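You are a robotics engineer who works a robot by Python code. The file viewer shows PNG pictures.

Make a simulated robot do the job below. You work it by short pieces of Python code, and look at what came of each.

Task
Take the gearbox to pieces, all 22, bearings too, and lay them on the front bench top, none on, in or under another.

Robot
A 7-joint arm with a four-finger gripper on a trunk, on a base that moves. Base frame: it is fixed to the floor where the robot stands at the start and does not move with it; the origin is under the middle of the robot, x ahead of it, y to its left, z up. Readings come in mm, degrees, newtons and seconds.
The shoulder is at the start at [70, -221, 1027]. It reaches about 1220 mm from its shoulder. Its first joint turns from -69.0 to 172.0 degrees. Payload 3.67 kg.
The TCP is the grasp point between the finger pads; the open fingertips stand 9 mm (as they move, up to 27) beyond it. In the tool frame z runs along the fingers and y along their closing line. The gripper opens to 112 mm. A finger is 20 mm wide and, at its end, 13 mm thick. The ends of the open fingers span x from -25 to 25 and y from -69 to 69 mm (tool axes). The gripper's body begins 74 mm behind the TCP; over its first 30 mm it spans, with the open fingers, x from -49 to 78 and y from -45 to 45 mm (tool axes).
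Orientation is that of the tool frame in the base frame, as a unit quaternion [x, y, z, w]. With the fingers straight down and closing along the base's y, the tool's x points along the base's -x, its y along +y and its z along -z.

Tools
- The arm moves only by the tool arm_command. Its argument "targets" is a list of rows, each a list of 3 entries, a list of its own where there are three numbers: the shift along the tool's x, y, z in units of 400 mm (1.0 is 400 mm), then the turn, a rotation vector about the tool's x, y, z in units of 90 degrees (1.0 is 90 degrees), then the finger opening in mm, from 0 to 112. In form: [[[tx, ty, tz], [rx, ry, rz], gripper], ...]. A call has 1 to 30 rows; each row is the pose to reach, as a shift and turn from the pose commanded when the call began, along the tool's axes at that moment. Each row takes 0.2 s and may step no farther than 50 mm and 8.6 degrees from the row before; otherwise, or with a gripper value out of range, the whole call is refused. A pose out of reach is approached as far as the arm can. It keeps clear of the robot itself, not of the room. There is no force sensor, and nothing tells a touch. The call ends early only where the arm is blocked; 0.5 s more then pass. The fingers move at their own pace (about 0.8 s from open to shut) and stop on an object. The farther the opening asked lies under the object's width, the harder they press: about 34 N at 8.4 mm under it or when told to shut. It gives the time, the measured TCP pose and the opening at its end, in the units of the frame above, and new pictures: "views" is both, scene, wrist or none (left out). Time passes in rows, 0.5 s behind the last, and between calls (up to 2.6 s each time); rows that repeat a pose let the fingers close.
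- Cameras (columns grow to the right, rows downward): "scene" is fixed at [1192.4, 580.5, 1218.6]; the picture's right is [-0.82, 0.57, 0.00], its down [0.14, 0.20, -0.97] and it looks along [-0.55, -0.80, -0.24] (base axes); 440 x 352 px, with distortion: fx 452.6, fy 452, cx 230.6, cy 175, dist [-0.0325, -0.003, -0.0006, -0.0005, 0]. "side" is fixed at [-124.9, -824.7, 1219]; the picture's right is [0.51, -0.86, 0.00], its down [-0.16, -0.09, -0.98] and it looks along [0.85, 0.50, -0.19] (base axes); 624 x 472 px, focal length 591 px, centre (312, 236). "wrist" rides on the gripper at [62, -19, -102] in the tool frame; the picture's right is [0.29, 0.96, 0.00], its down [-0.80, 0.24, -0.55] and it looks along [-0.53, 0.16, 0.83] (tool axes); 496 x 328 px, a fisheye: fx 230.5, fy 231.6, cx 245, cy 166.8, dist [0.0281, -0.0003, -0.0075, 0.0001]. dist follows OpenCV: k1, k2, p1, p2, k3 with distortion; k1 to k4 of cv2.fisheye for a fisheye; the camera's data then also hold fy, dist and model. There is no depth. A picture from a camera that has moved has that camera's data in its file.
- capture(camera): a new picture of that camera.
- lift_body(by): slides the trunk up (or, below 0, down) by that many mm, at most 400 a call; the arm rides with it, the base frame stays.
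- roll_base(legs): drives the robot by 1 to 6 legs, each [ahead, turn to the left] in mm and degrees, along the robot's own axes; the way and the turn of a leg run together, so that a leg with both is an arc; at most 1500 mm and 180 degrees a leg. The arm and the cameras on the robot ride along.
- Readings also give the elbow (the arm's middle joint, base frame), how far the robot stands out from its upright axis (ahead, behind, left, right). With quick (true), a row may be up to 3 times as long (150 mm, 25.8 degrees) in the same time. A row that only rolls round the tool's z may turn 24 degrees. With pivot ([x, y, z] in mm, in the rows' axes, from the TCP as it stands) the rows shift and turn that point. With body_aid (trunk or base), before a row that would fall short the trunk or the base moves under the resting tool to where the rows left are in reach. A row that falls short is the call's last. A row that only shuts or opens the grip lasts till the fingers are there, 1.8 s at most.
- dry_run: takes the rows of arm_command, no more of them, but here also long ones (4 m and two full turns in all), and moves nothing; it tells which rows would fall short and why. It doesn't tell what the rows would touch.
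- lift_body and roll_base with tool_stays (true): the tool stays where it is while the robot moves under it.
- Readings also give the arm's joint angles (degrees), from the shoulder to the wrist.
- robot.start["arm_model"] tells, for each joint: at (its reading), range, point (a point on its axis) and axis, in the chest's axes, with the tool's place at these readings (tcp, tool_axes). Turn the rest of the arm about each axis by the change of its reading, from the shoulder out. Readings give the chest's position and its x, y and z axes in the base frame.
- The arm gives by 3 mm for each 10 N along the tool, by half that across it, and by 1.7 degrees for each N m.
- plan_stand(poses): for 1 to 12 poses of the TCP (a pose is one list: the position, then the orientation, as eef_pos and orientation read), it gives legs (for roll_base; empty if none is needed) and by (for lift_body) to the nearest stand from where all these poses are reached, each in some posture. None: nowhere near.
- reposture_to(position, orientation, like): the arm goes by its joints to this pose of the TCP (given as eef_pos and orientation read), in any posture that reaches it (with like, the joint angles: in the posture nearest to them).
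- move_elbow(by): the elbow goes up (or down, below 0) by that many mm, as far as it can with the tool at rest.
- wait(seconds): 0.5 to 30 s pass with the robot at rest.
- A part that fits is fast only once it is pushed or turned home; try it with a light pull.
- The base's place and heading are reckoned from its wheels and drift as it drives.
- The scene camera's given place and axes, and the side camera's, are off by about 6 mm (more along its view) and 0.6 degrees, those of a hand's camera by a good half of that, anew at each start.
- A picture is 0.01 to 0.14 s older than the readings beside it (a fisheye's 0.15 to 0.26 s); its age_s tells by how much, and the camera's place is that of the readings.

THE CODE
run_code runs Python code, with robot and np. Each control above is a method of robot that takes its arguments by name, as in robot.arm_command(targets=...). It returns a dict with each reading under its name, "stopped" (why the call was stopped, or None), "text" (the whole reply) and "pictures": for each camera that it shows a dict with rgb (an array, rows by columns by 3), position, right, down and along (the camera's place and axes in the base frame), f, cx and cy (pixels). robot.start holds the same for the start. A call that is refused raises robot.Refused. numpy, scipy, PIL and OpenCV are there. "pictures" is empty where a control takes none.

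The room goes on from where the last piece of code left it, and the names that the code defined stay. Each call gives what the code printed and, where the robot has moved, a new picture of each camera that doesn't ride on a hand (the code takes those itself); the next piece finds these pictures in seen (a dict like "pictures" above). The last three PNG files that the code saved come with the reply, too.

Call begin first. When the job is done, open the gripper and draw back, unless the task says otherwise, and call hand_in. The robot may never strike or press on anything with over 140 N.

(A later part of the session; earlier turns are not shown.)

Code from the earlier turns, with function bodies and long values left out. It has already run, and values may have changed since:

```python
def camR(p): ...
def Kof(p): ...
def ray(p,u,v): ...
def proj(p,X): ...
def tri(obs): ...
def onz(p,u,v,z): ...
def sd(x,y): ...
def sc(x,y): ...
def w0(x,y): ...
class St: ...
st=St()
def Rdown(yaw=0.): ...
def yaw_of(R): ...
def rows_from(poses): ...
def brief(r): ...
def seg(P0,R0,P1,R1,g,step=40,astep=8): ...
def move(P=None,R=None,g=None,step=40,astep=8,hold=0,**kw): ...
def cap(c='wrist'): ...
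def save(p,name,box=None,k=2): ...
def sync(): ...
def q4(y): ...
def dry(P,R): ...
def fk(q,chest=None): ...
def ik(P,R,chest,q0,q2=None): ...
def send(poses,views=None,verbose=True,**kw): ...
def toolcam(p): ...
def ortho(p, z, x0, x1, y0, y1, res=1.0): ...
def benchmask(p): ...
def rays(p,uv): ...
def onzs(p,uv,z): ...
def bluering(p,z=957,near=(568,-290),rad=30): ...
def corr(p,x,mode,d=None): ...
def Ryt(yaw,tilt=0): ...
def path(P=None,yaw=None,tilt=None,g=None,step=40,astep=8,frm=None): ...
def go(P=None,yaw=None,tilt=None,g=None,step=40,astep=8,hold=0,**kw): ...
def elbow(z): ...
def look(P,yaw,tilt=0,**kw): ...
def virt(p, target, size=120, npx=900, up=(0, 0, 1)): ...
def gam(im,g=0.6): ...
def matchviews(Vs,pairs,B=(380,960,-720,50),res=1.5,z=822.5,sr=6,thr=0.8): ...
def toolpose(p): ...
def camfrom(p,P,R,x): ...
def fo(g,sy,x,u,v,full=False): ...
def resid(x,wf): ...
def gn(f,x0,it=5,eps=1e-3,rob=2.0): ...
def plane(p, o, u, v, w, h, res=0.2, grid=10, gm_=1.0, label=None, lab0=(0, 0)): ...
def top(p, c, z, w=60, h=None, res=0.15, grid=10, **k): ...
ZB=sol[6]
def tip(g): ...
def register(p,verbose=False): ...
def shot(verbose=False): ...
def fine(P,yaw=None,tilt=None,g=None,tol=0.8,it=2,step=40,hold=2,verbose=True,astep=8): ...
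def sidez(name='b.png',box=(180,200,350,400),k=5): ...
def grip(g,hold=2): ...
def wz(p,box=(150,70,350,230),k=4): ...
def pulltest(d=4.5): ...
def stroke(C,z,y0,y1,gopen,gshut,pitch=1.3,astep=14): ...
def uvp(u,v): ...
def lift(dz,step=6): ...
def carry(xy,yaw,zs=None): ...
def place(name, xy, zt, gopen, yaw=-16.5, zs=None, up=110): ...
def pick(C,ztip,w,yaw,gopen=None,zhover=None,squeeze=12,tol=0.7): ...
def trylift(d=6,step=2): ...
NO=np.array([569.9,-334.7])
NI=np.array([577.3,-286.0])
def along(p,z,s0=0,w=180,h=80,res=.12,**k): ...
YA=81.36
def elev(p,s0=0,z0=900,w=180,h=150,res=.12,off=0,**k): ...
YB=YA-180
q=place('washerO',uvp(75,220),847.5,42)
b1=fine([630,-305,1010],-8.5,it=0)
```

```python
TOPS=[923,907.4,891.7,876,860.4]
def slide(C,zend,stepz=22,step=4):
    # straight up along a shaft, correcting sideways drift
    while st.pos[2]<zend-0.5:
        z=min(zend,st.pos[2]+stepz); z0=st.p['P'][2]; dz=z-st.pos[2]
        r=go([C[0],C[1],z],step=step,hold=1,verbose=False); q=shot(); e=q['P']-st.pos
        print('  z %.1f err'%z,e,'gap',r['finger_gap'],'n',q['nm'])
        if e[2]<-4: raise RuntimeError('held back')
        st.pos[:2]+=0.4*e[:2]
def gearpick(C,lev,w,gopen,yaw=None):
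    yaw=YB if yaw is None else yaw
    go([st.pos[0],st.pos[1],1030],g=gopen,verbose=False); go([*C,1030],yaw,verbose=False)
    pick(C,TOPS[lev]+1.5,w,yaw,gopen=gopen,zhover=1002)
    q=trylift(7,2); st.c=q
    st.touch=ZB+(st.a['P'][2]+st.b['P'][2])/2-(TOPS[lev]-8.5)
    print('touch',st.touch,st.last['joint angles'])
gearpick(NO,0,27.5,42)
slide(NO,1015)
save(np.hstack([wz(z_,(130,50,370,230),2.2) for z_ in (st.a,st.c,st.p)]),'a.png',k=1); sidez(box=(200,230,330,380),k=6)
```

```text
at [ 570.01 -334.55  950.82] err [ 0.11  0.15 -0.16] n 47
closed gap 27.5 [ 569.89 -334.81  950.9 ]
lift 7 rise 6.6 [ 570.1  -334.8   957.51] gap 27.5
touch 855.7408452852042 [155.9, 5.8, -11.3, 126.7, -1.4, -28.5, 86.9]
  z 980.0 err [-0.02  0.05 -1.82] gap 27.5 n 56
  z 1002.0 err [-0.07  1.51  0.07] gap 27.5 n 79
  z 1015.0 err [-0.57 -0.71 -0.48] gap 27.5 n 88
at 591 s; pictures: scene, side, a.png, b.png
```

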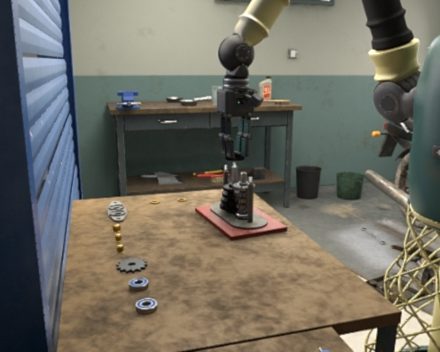

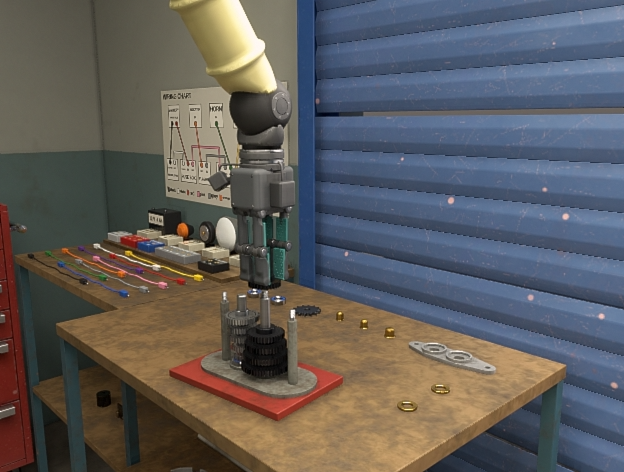

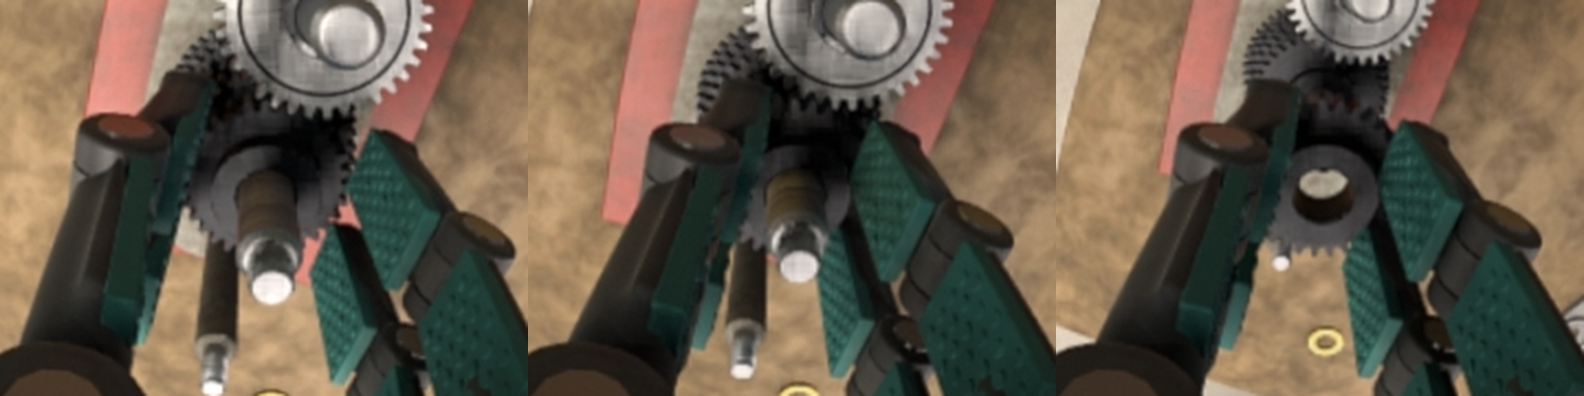

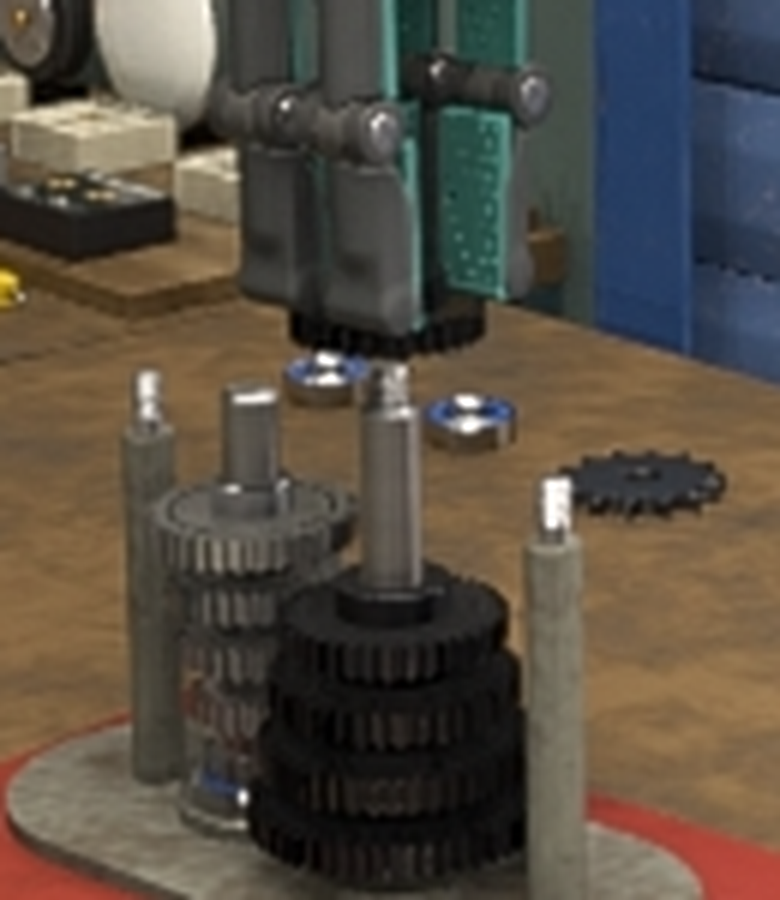

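```python
def away(): go([st.pos[0],st.pos[1],1035],step=15,verbose=False); go(yaw=-16.5,astep=12,verbose=False)
away(); q=place('out1',uvp(680,305),st.touch,44); save(q,'c.png',k=1.5)
def gearpick(C,lev,w,gopen,yaw=None):
    yaw=YB if yaw is None else yaw
    go([st.pos[0],st.pos[1],1030],g=gopen,verbose=False); go([*C,1030],-16.5,verbose=False); go(yaw=yaw,astep=16,verbose=False)
    pick(C,TOPS[lev]+1.5,w,yaw,gopen=gopen,zhover=1002)
    q=trylift(7,2); st.c=q
    st.touch=ZB+(st.a['P'][2]+st.b['P'][2])/2-(TOPS[lev]-8.5)
    print('touch',st.touch,st.last['joint angles'])
gearpick(NI,0,17.5,32)
slide(NI,1000)
save(np.hstack([wz(z_,(130,50,370,230),2.2) for z_ in (st.a,st.c,st.p)]),'a.png',k=1); sidez(box=(200,230,330,380),k=6)
```

```text
down: over touch height 0.1 gap 27.5 n 5
at [ 577.68 -285.7   952.21] err [0.38 0.3  1.3 ] n 51
closed gap 18.3 [ 577.11 -285.75  951.94]
lift 7 rise 6.2 [ 577.38 -285.35  958.14] gap 18.3
touch 856.9569087034283 [155.5, 2.1, -7.0, 126.9, 1.8, -28.6, 89.8]
  z 979.9 err [ 0.53  0.2  -1.89] gap 18.3 n 69
  z 1000.0 err [0.98 0.6  0.5 ] gap 18.3 n 79
at 621 s; pictures: scene, side, c.png, a.png, b.png
```

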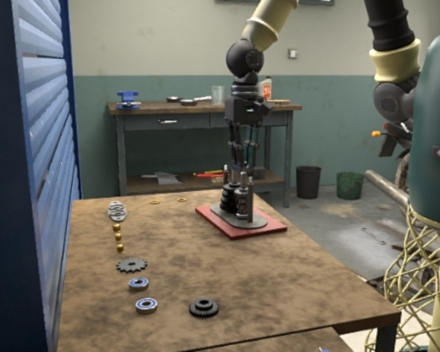

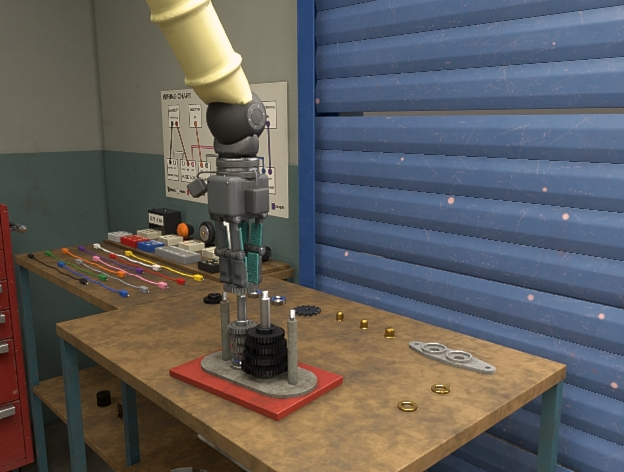

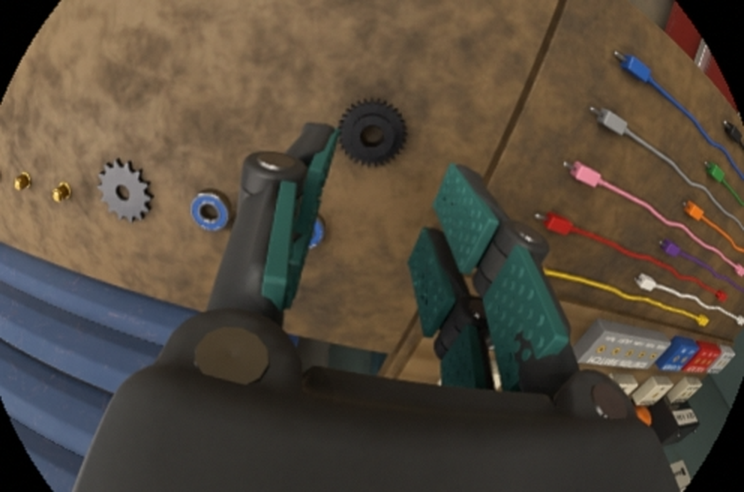

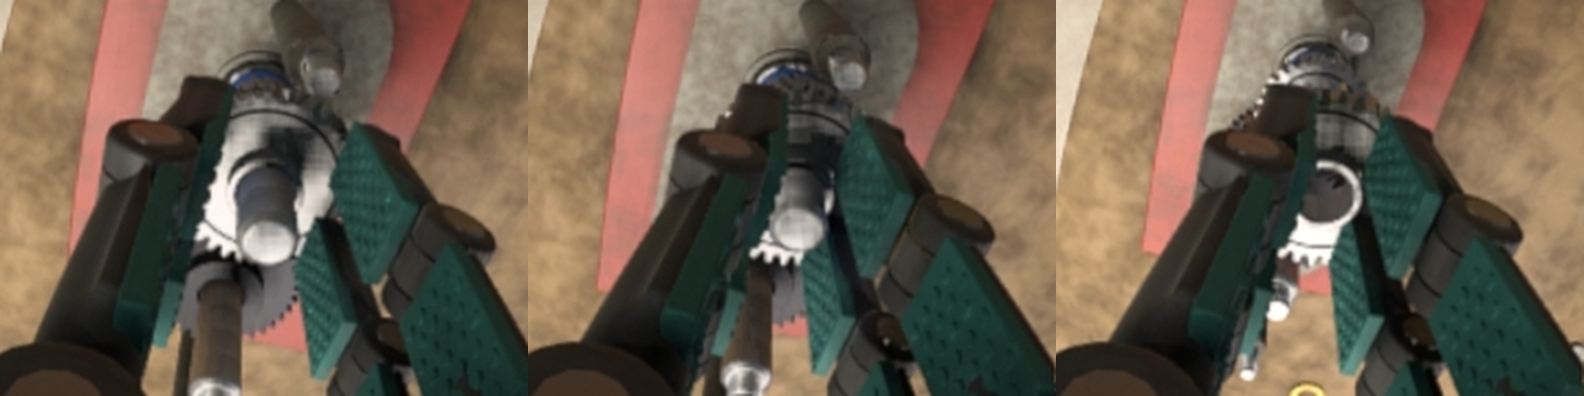

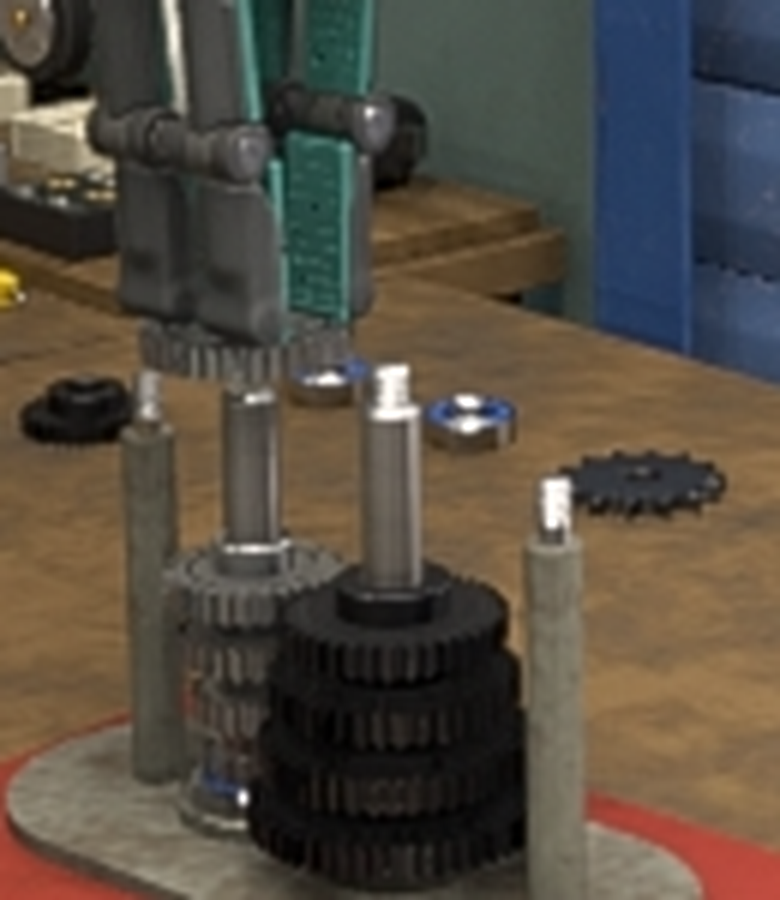

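```python
away(); q=place('in1',uvp(680,205),st.touch,36); save(q,'c.png',k=1.5)
gearpick(NO,1,27.5,42)
slide(NO,1015)
save(np.hstack([wz(z_,(130,50,370,230),2.2) for z_ in (st.a,st.c,st.p)]),'a.png',k=1); sidez(box=(200,230,330,380),k=6)
```

```text
down: over touch height -0.7 gap 18.3 n 4
at [ 570.2  -334.22  935.09] err [ 0.3   0.48 -0.29] n 43
closed gap 27.5 [ 569.96 -334.38  935.45]
lift 7 rise 6.7 [ 569.91 -333.96  942.16] gap 27.5
touch 855.7524368072096 [154.3, 5.9, -11.1, 126.9, -1.1, -26.8, 87.2]
  z 964.4 err [ 0.06  0.78 -3.07] gap 27.5 n 63
  z 986.4 err [ 0.47 -0.05 -0.66] gap 27.5 n 77
  z 1008.4 err [-0.16  0.66 -1.81] gap 27.5 n 85
  z 1015.0 err [-0.5  -0.14 -0.7 ] gap 27.5 n 87
at 652 s; pictures: scene, side, c.png, a.png, b.png
```

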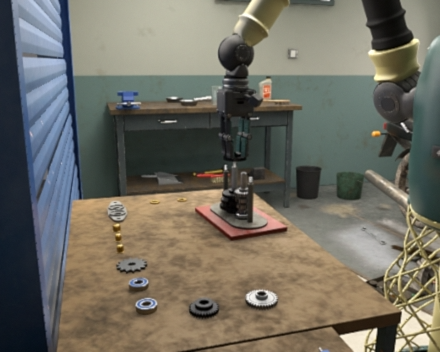

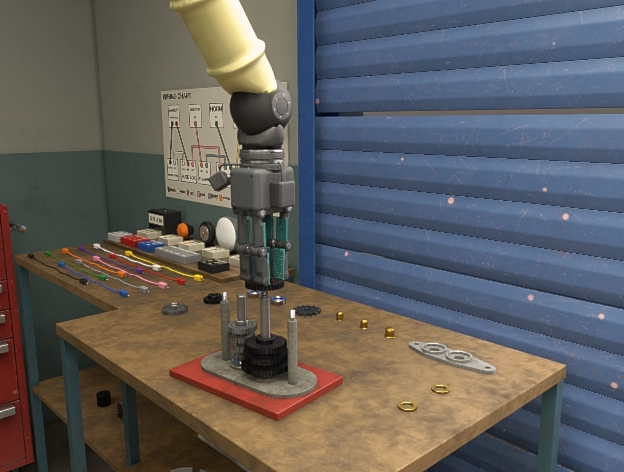

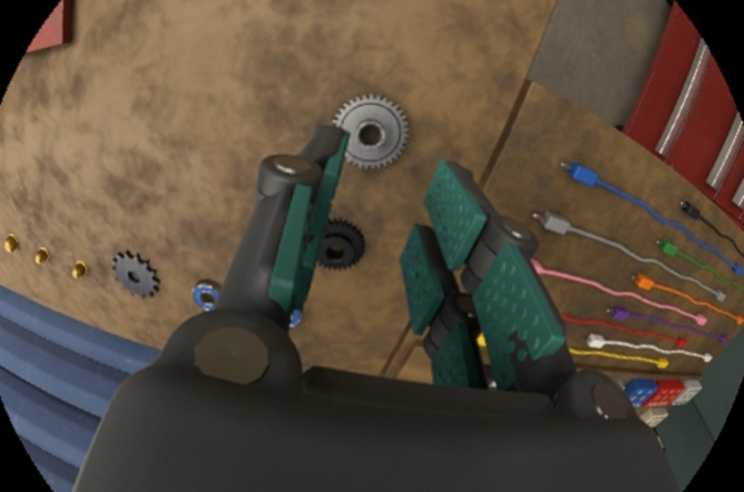

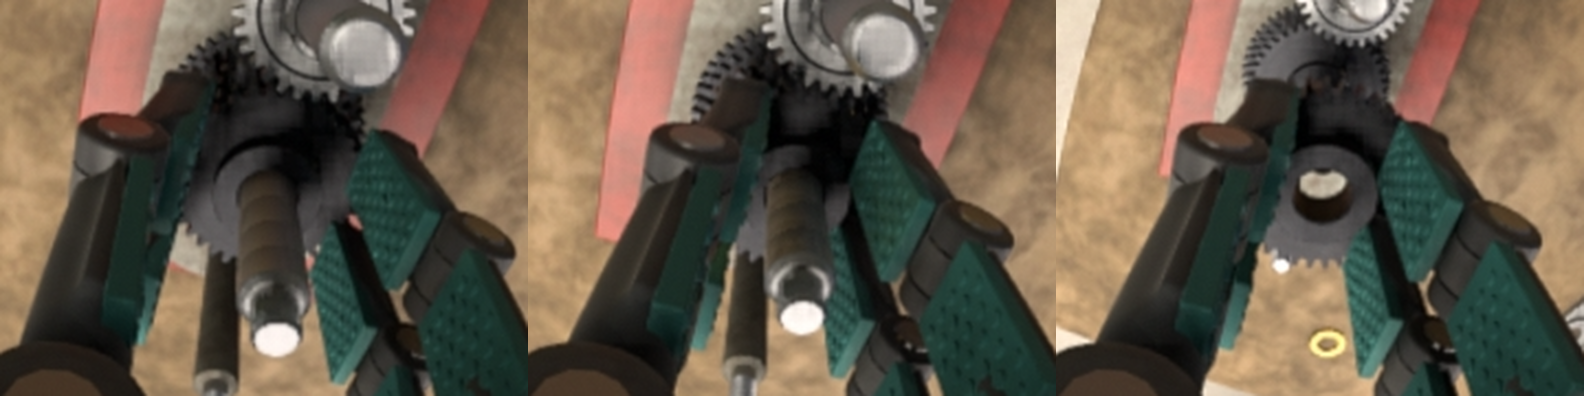

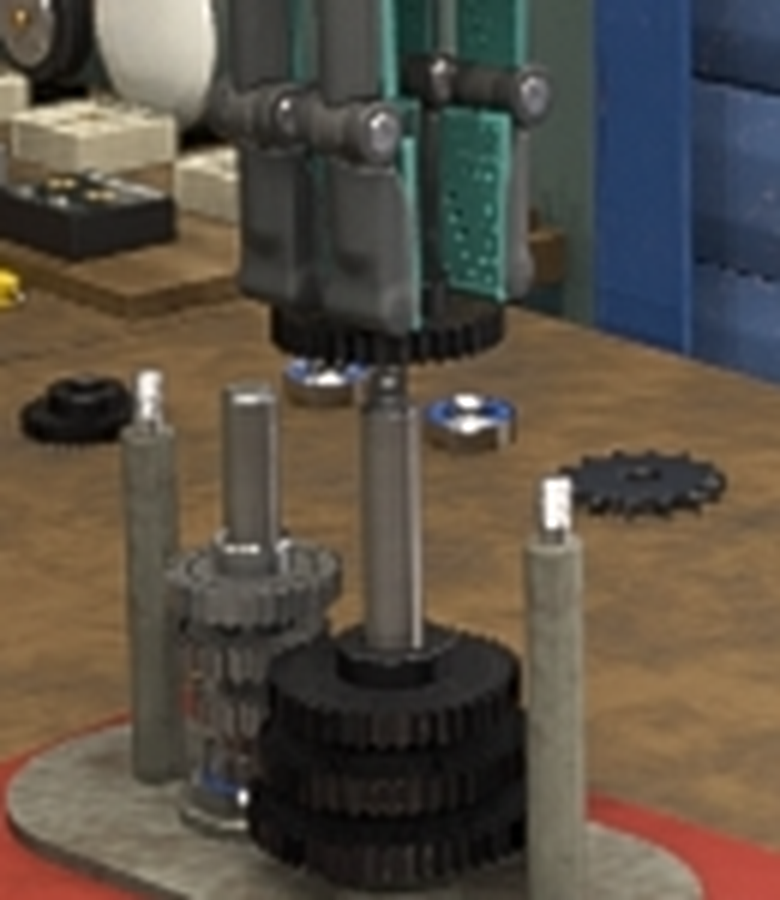

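```python
away(); q=place('out2',uvp(680,105),st.touch,44); save(q,'c.png',k=1.5)
gearpick(NI,1,18,32)
slide(NI,1000)
save(np.hstack([wz(z_,(130,50,370,230),2.2) for z_ in (st.a,st.c,st.p)]),'a.png',k=1); sidez(box=(200,230,330,380),k=6)
```

```text
down: over touch height 1.5 gap 27.5 n 1
at [ 577.75 -285.81  935.79] err [0.45 0.19 0.46] n 45
closed gap 19.1 [ 578.07 -285.33  935.67]
lift 7 rise 5.8 [ 577.6  -285.82  941.51] gap 18.2
touch 856.207086823376 [153.8, 2.8, -6.8, 127.1, 1.6, -26.5, 89.9]
  z 964.3 err [ 0.52 -0.07 -1.86] gap 18.2 n 56
  z 986.3 err [ 0.38  0.08 -1.08] gap 18.2 n 73
  z 1000.0 err [-0.81  0.32 -3.15] gap 18.2 n 79
at 683 s; pictures: scene, side, c.png, a.png, b.png
```

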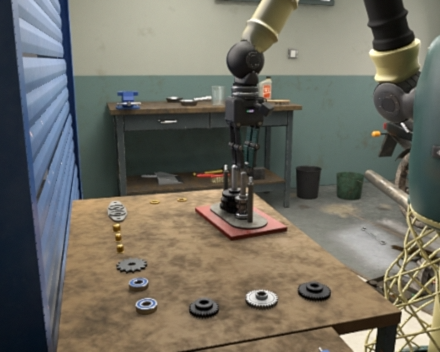

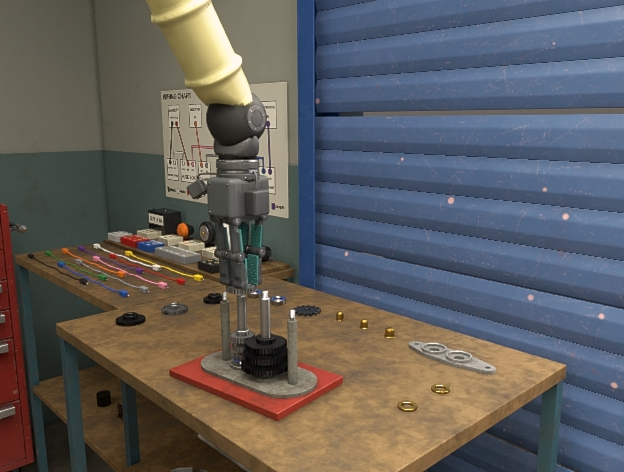

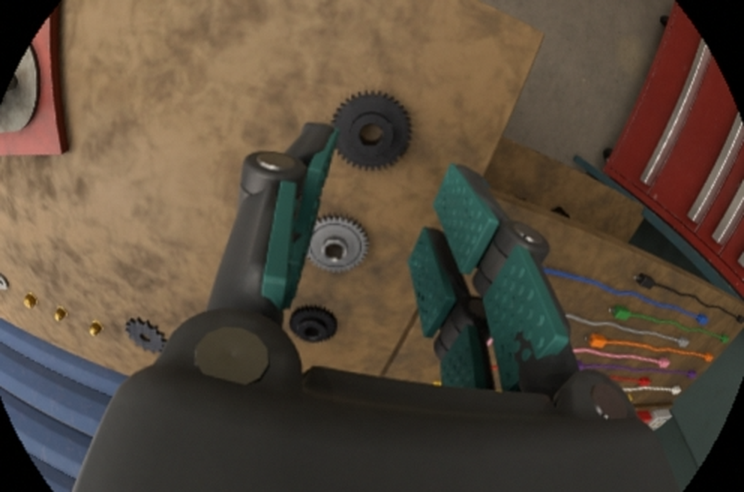

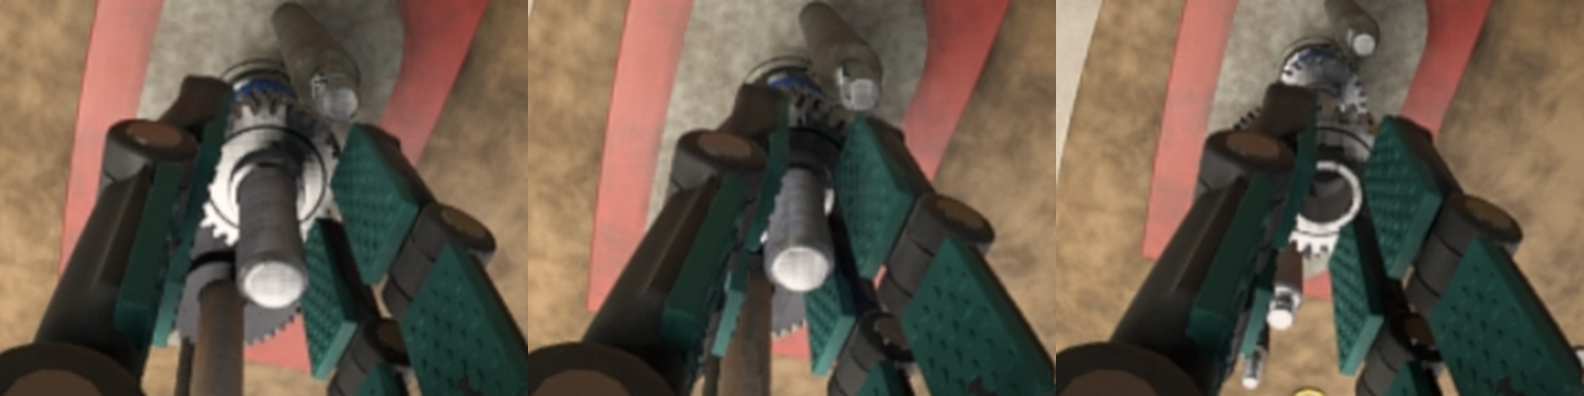

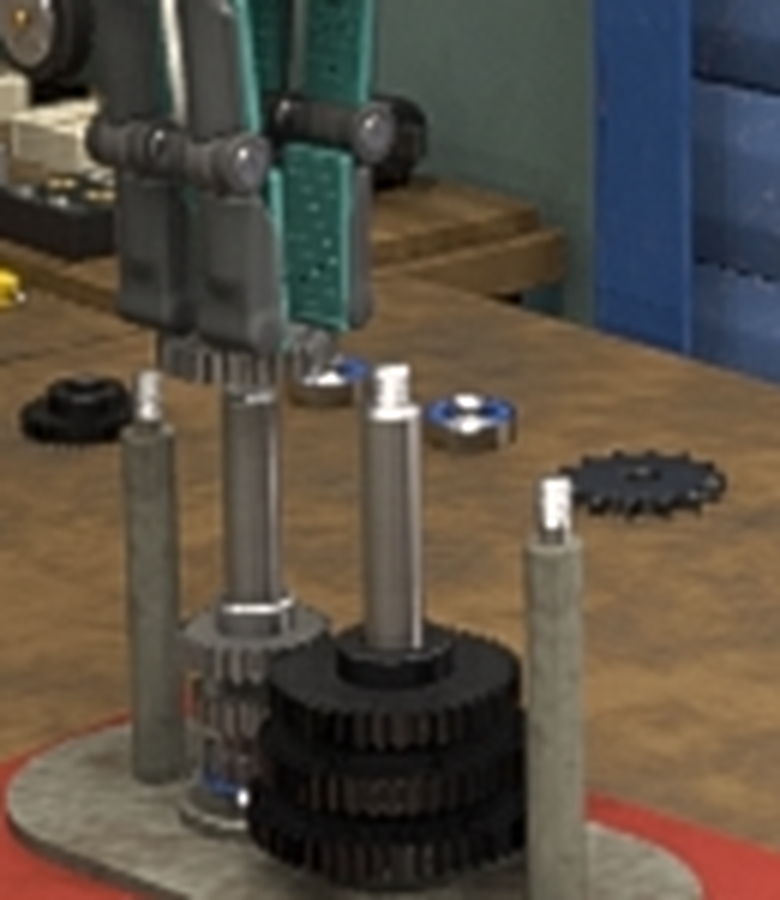

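```python
away(); q=place('in2',uvp(585,305),st.touch,36); save(q,'c.png',k=1.5)
gearpick(NO,2,27.5,42)
slide(NO,1018)
save(np.hstack([wz(z_,(130,50,370,230),2.2) for z_ in (st.a,st.c,st.p)]),'a.png',k=1); sidez(box=(200,230,330,380),k=6)
```

```text
down: over touch height 0.6 gap 18.2 n 3
at [ 570.31 -334.93  919.46] err [ 0.41 -0.23 -0.21] n 38
closed gap 27.3 [ 570.41 -335.56  919.48]
lift 7 rise 6.0 [ 569.89 -335.12  925.44] gap 27.3
touch 855.65130476986 [152.5, 6.9, -10.7, 127.0, -3.1, -25.0, 88.5]
  z 948.7 err [-0.15 -0.57 -1.95] gap 27.3 n 52
  z 970.7 err [ 0.06 -0.11 -3.05] gap 27.3 n 70
  z 992.7 err [ 0.13  0.47 -2.71] gap 27.3 n 79
  z 1014.7 err [-1.2   0.41  0.45] gap 27.3 n 89
  z 1018.0 err [-0.17  0.57 -0.88] gap 27.3 n 88
at 716 s; pictures: scene, side, c.png, a.png, b.png
```

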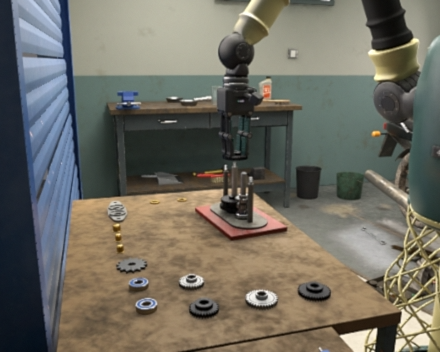

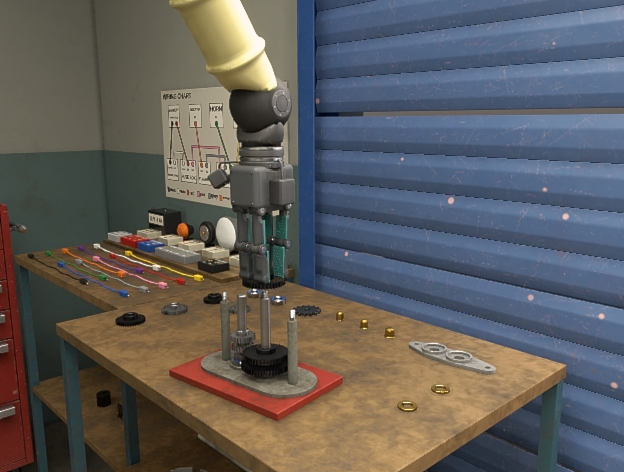

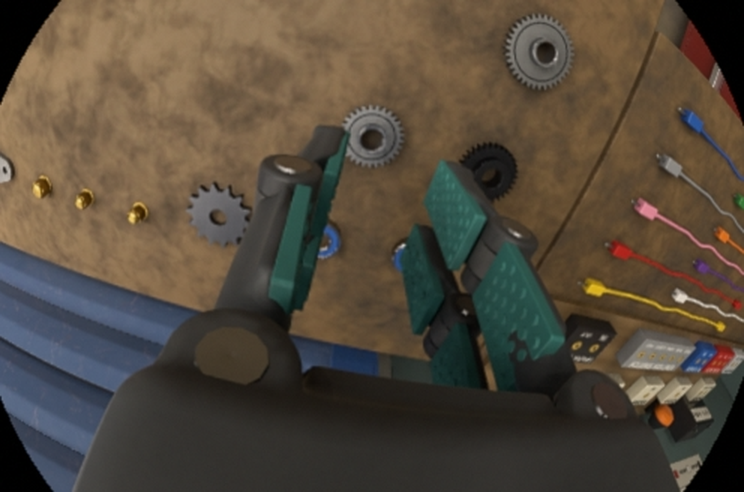

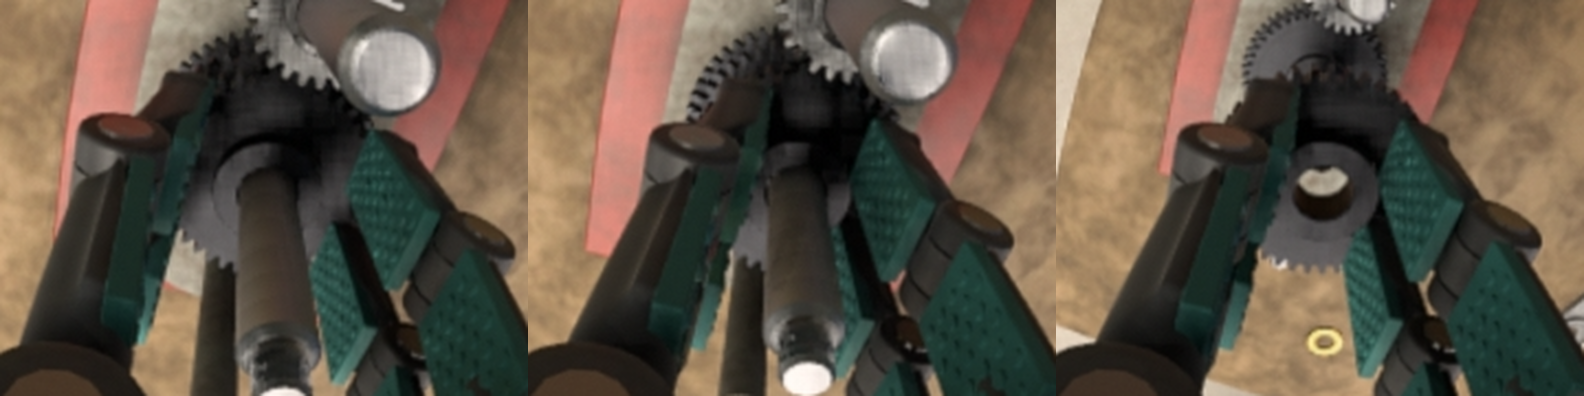

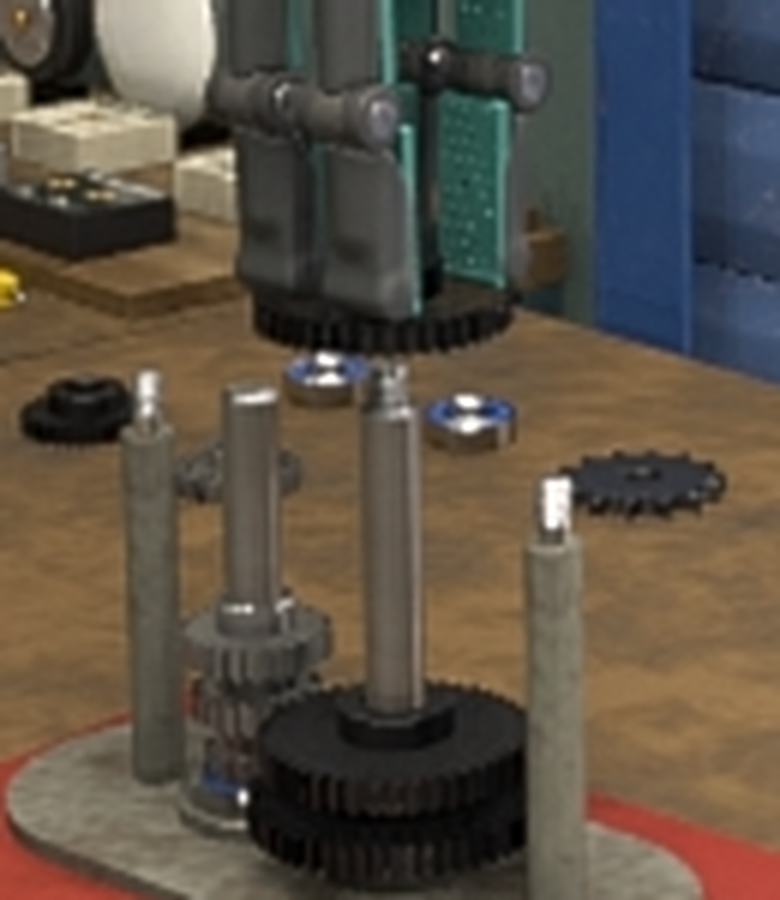

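```python
away(); q=place('out3',uvp(585,205),st.touch,44); save(q,'c.png',k=1.5)
gearpick(NI,2,18,32)
slide(NI,1003)
save(np.hstack([wz(z_,(130,50,370,230),2.2) for z_ in (st.a,st.c,st.p)]),'a.png',k=1); sidez(box=(200,230,330,380),k=6)
```

```text
down: over touch height 1.0 gap 27.3 n 2
at [ 576.78 -286.    919.29] err [-0.52 -0.   -0.33] n 39
closed gap 18.2 [ 577.67 -285.48  919.38]
lift 7 rise 6.6 [ 577.57 -285.59  925.95] gap 18.2
touch 855.5180462952703 [152.1, 3.2, -6.6, 127.2, 1.1, -24.7, 90.1]
  z 948.6 err [0.14 0.62 0.14] gap 18.2 n 51
  z 970.6 err [ 0.19  0.33 -0.98] gap 18.2 n 63
  z 992.6 err [-0.46  0.34  1.09] gap 18.2 n 79
  z 1003.0 err [-0.45  0.35  0.05] gap 18.2 n 81
at 748 s; pictures: scene, side, c.png, a.png, b.png
```

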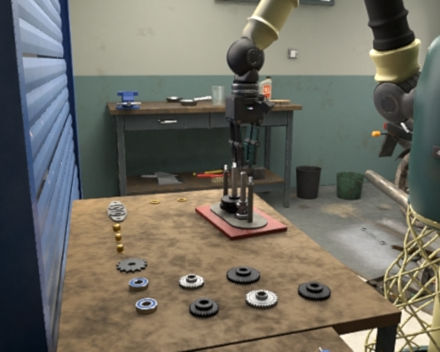

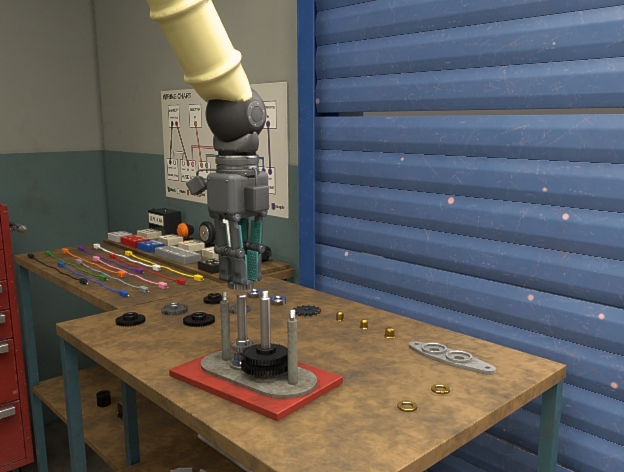

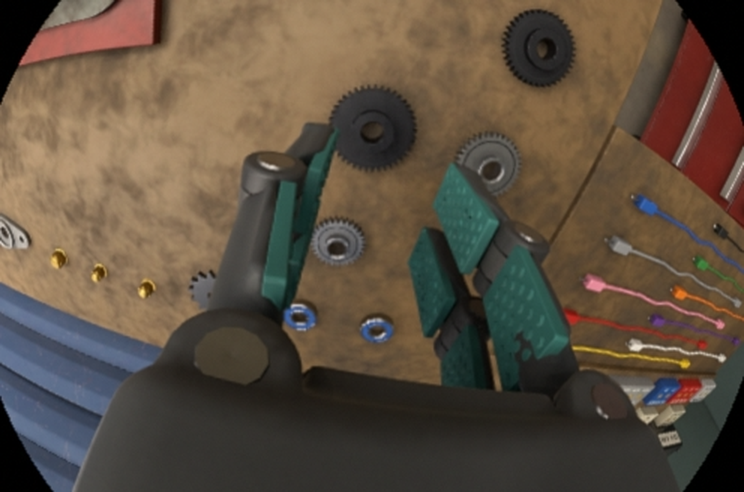

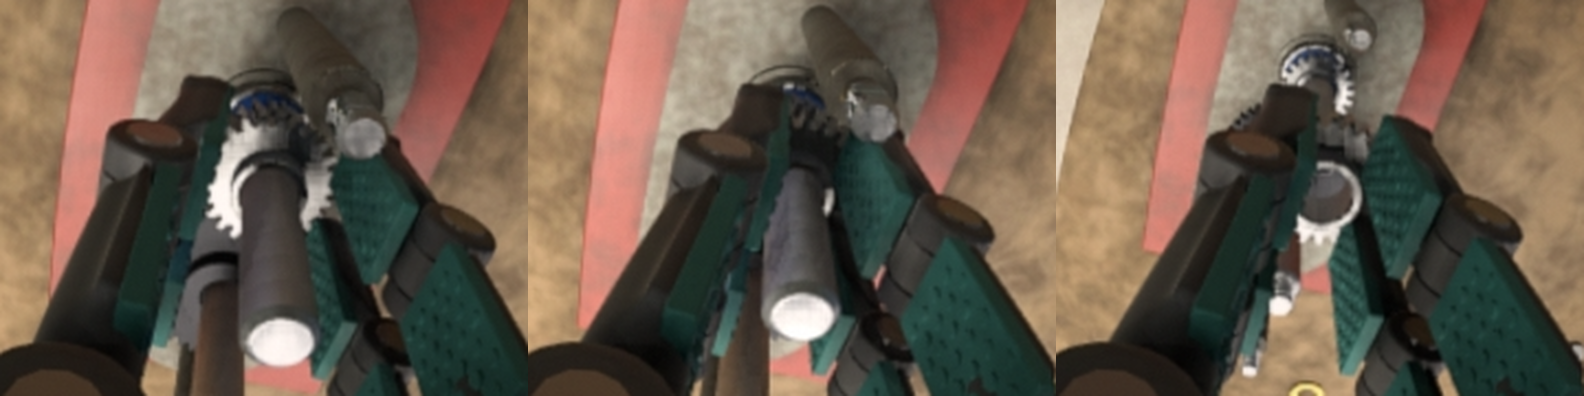

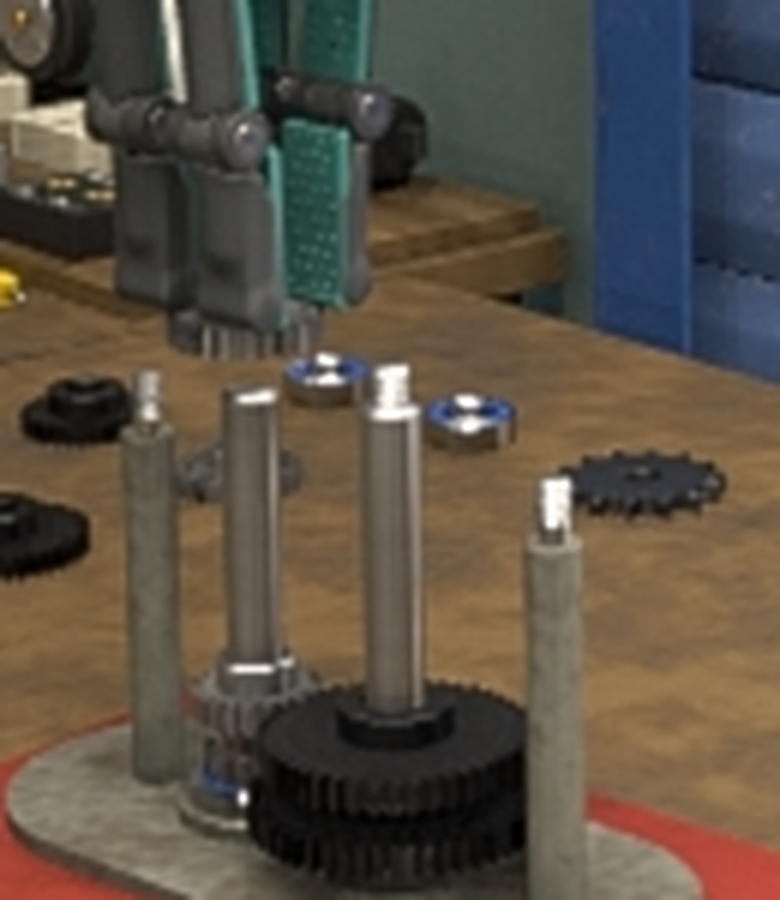

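```python
away(); q=place('in3',uvp(585,105),st.touch,36); save(q,'c.png',k=1.5)
gearpick(NO,3,27.5,42)
sidez('b.png',box=(200,230,330,380),k=6)
slide(NO,1018)
save(np.hstack([wz(z_,(130,50,370,290),2.2) for z_ in (st.a,st.c,st.p)]),'a.png',k=1)
```

```text
down: over touch height 1.3 gap 18.2 n 9
at [ 569.44 -334.03  904.47] err [-0.46  0.67  0.5 ] n 27
closed gap 27.3 [ 569.84 -334.74  904.16]
lift 7 rise 5.4 [ 569.54 -334.73  909.55] gap 27.3
touch 856.1983564212624 [151.0, 7.3, -10.5, 127.2, -3.2, -23.0, 88.9]
  z 933.0 err [ 0.28 -0.1  -0.31] gap 27.3 n 46
  z 955.0 err [-0.05  0.27 -1.29] gap 27.3 n 56
  z 977.0 err [-0.03 -0.19 -0.95] gap 27.3 n 68
  z 999.0 err [ 0.04 -0.25 -2.38] gap 27.3 n 78
  z 1018.0 err [ 0.61  0.5  -0.81] gap 27.3 n 91
at 783 s; pictures: scene, side, c.png, b.png, a.png
```

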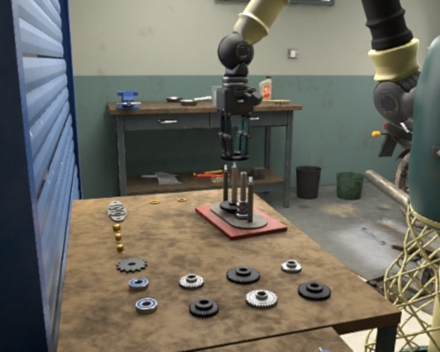

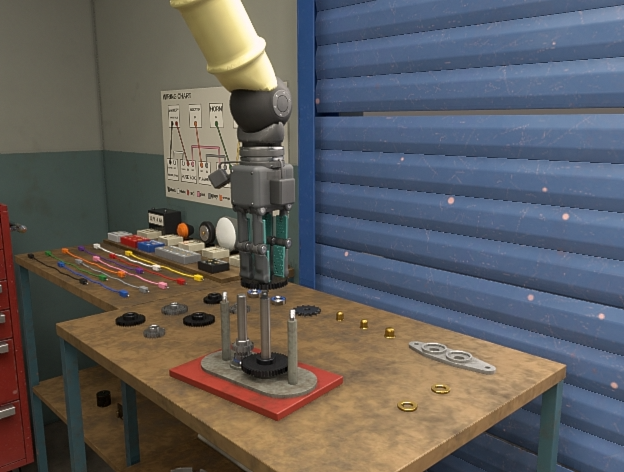

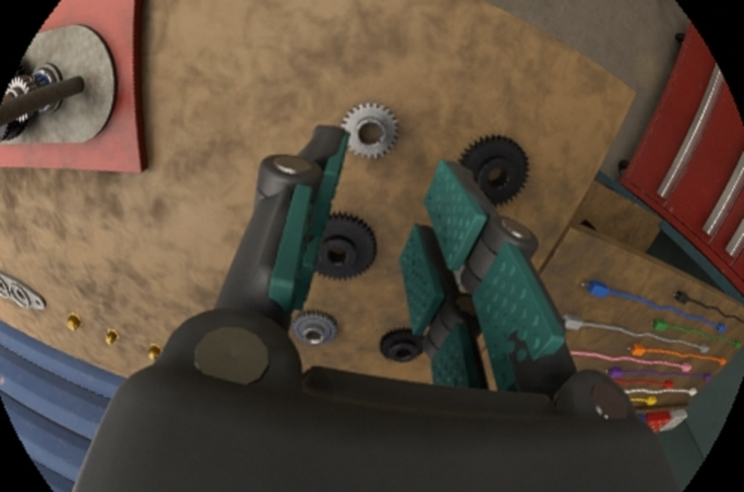

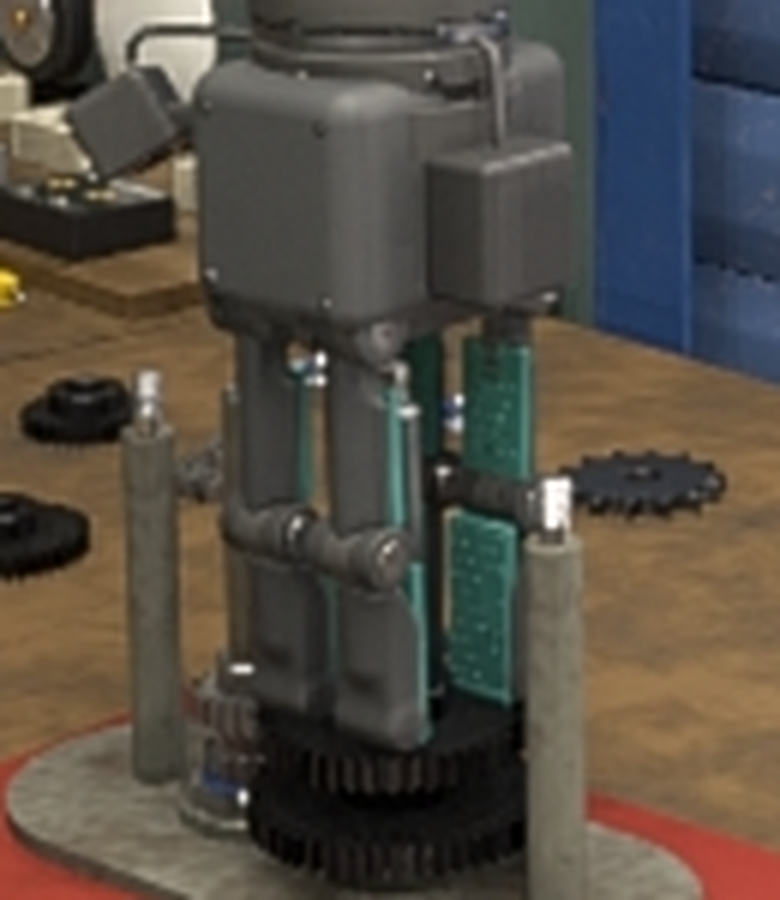

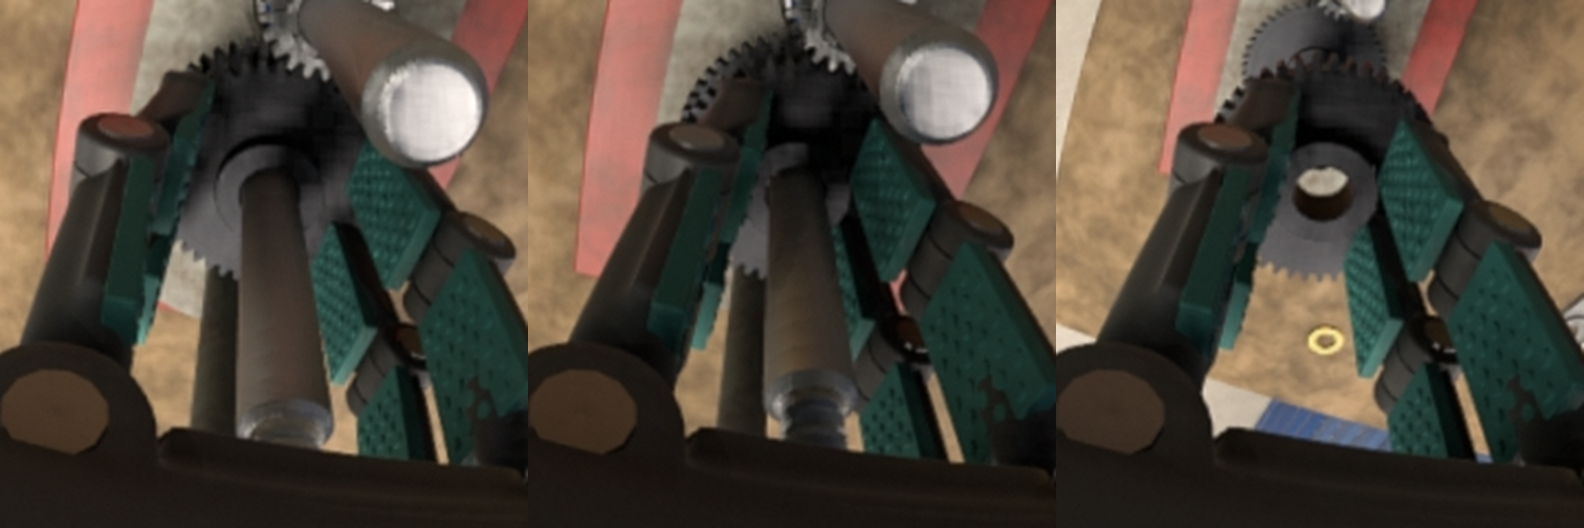

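```python
away(); q=place('out4',uvp(485,305),st.touch,44); save(q,'c.png',k=1.5)
gearpick(NI,3,18,32)
slide(NI,1003)
save(np.hstack([wz(z_,(130,50,370,290),2.2) for z_ in (st.a,st.c,st.p)]),'a.png',k=1); sidez('b.png',box=(190,260,330,400),k=7)
```

```text
down: over touch height 1.1 gap 27.3 n 1
at [ 577.84 -286.61  903.59] err [ 0.54 -0.61 -0.33] n 26
closed gap 18.9 [ 577.66 -287.08  903.36]
lift 7 rise 7.4 [ 576.8  -286.72  910.74] gap 18.9
touch 855.3585502465194 [150.5, 3.5, -6.4, 127.5, 0.1, -22.5, 91.1]
  z 932.9 err [-0.33 -0.21 -0.95] gap 18.3 n 42
  z 954.9 err [-0.08 -0.36 -1.46] gap 18.3 n 48
  z 976.9 err [-0.05 -0.51 -0.3 ] gap 18.3 n 54
  z 998.9 err [ 0.13  1.62 -2.34] gap 18.3 n 59
  z 1003.0 err [-0.54  0.55 -1.04] gap 18.3 n 63
at 814 s; pictures: scene, side, c.png, a.png, b.png
```

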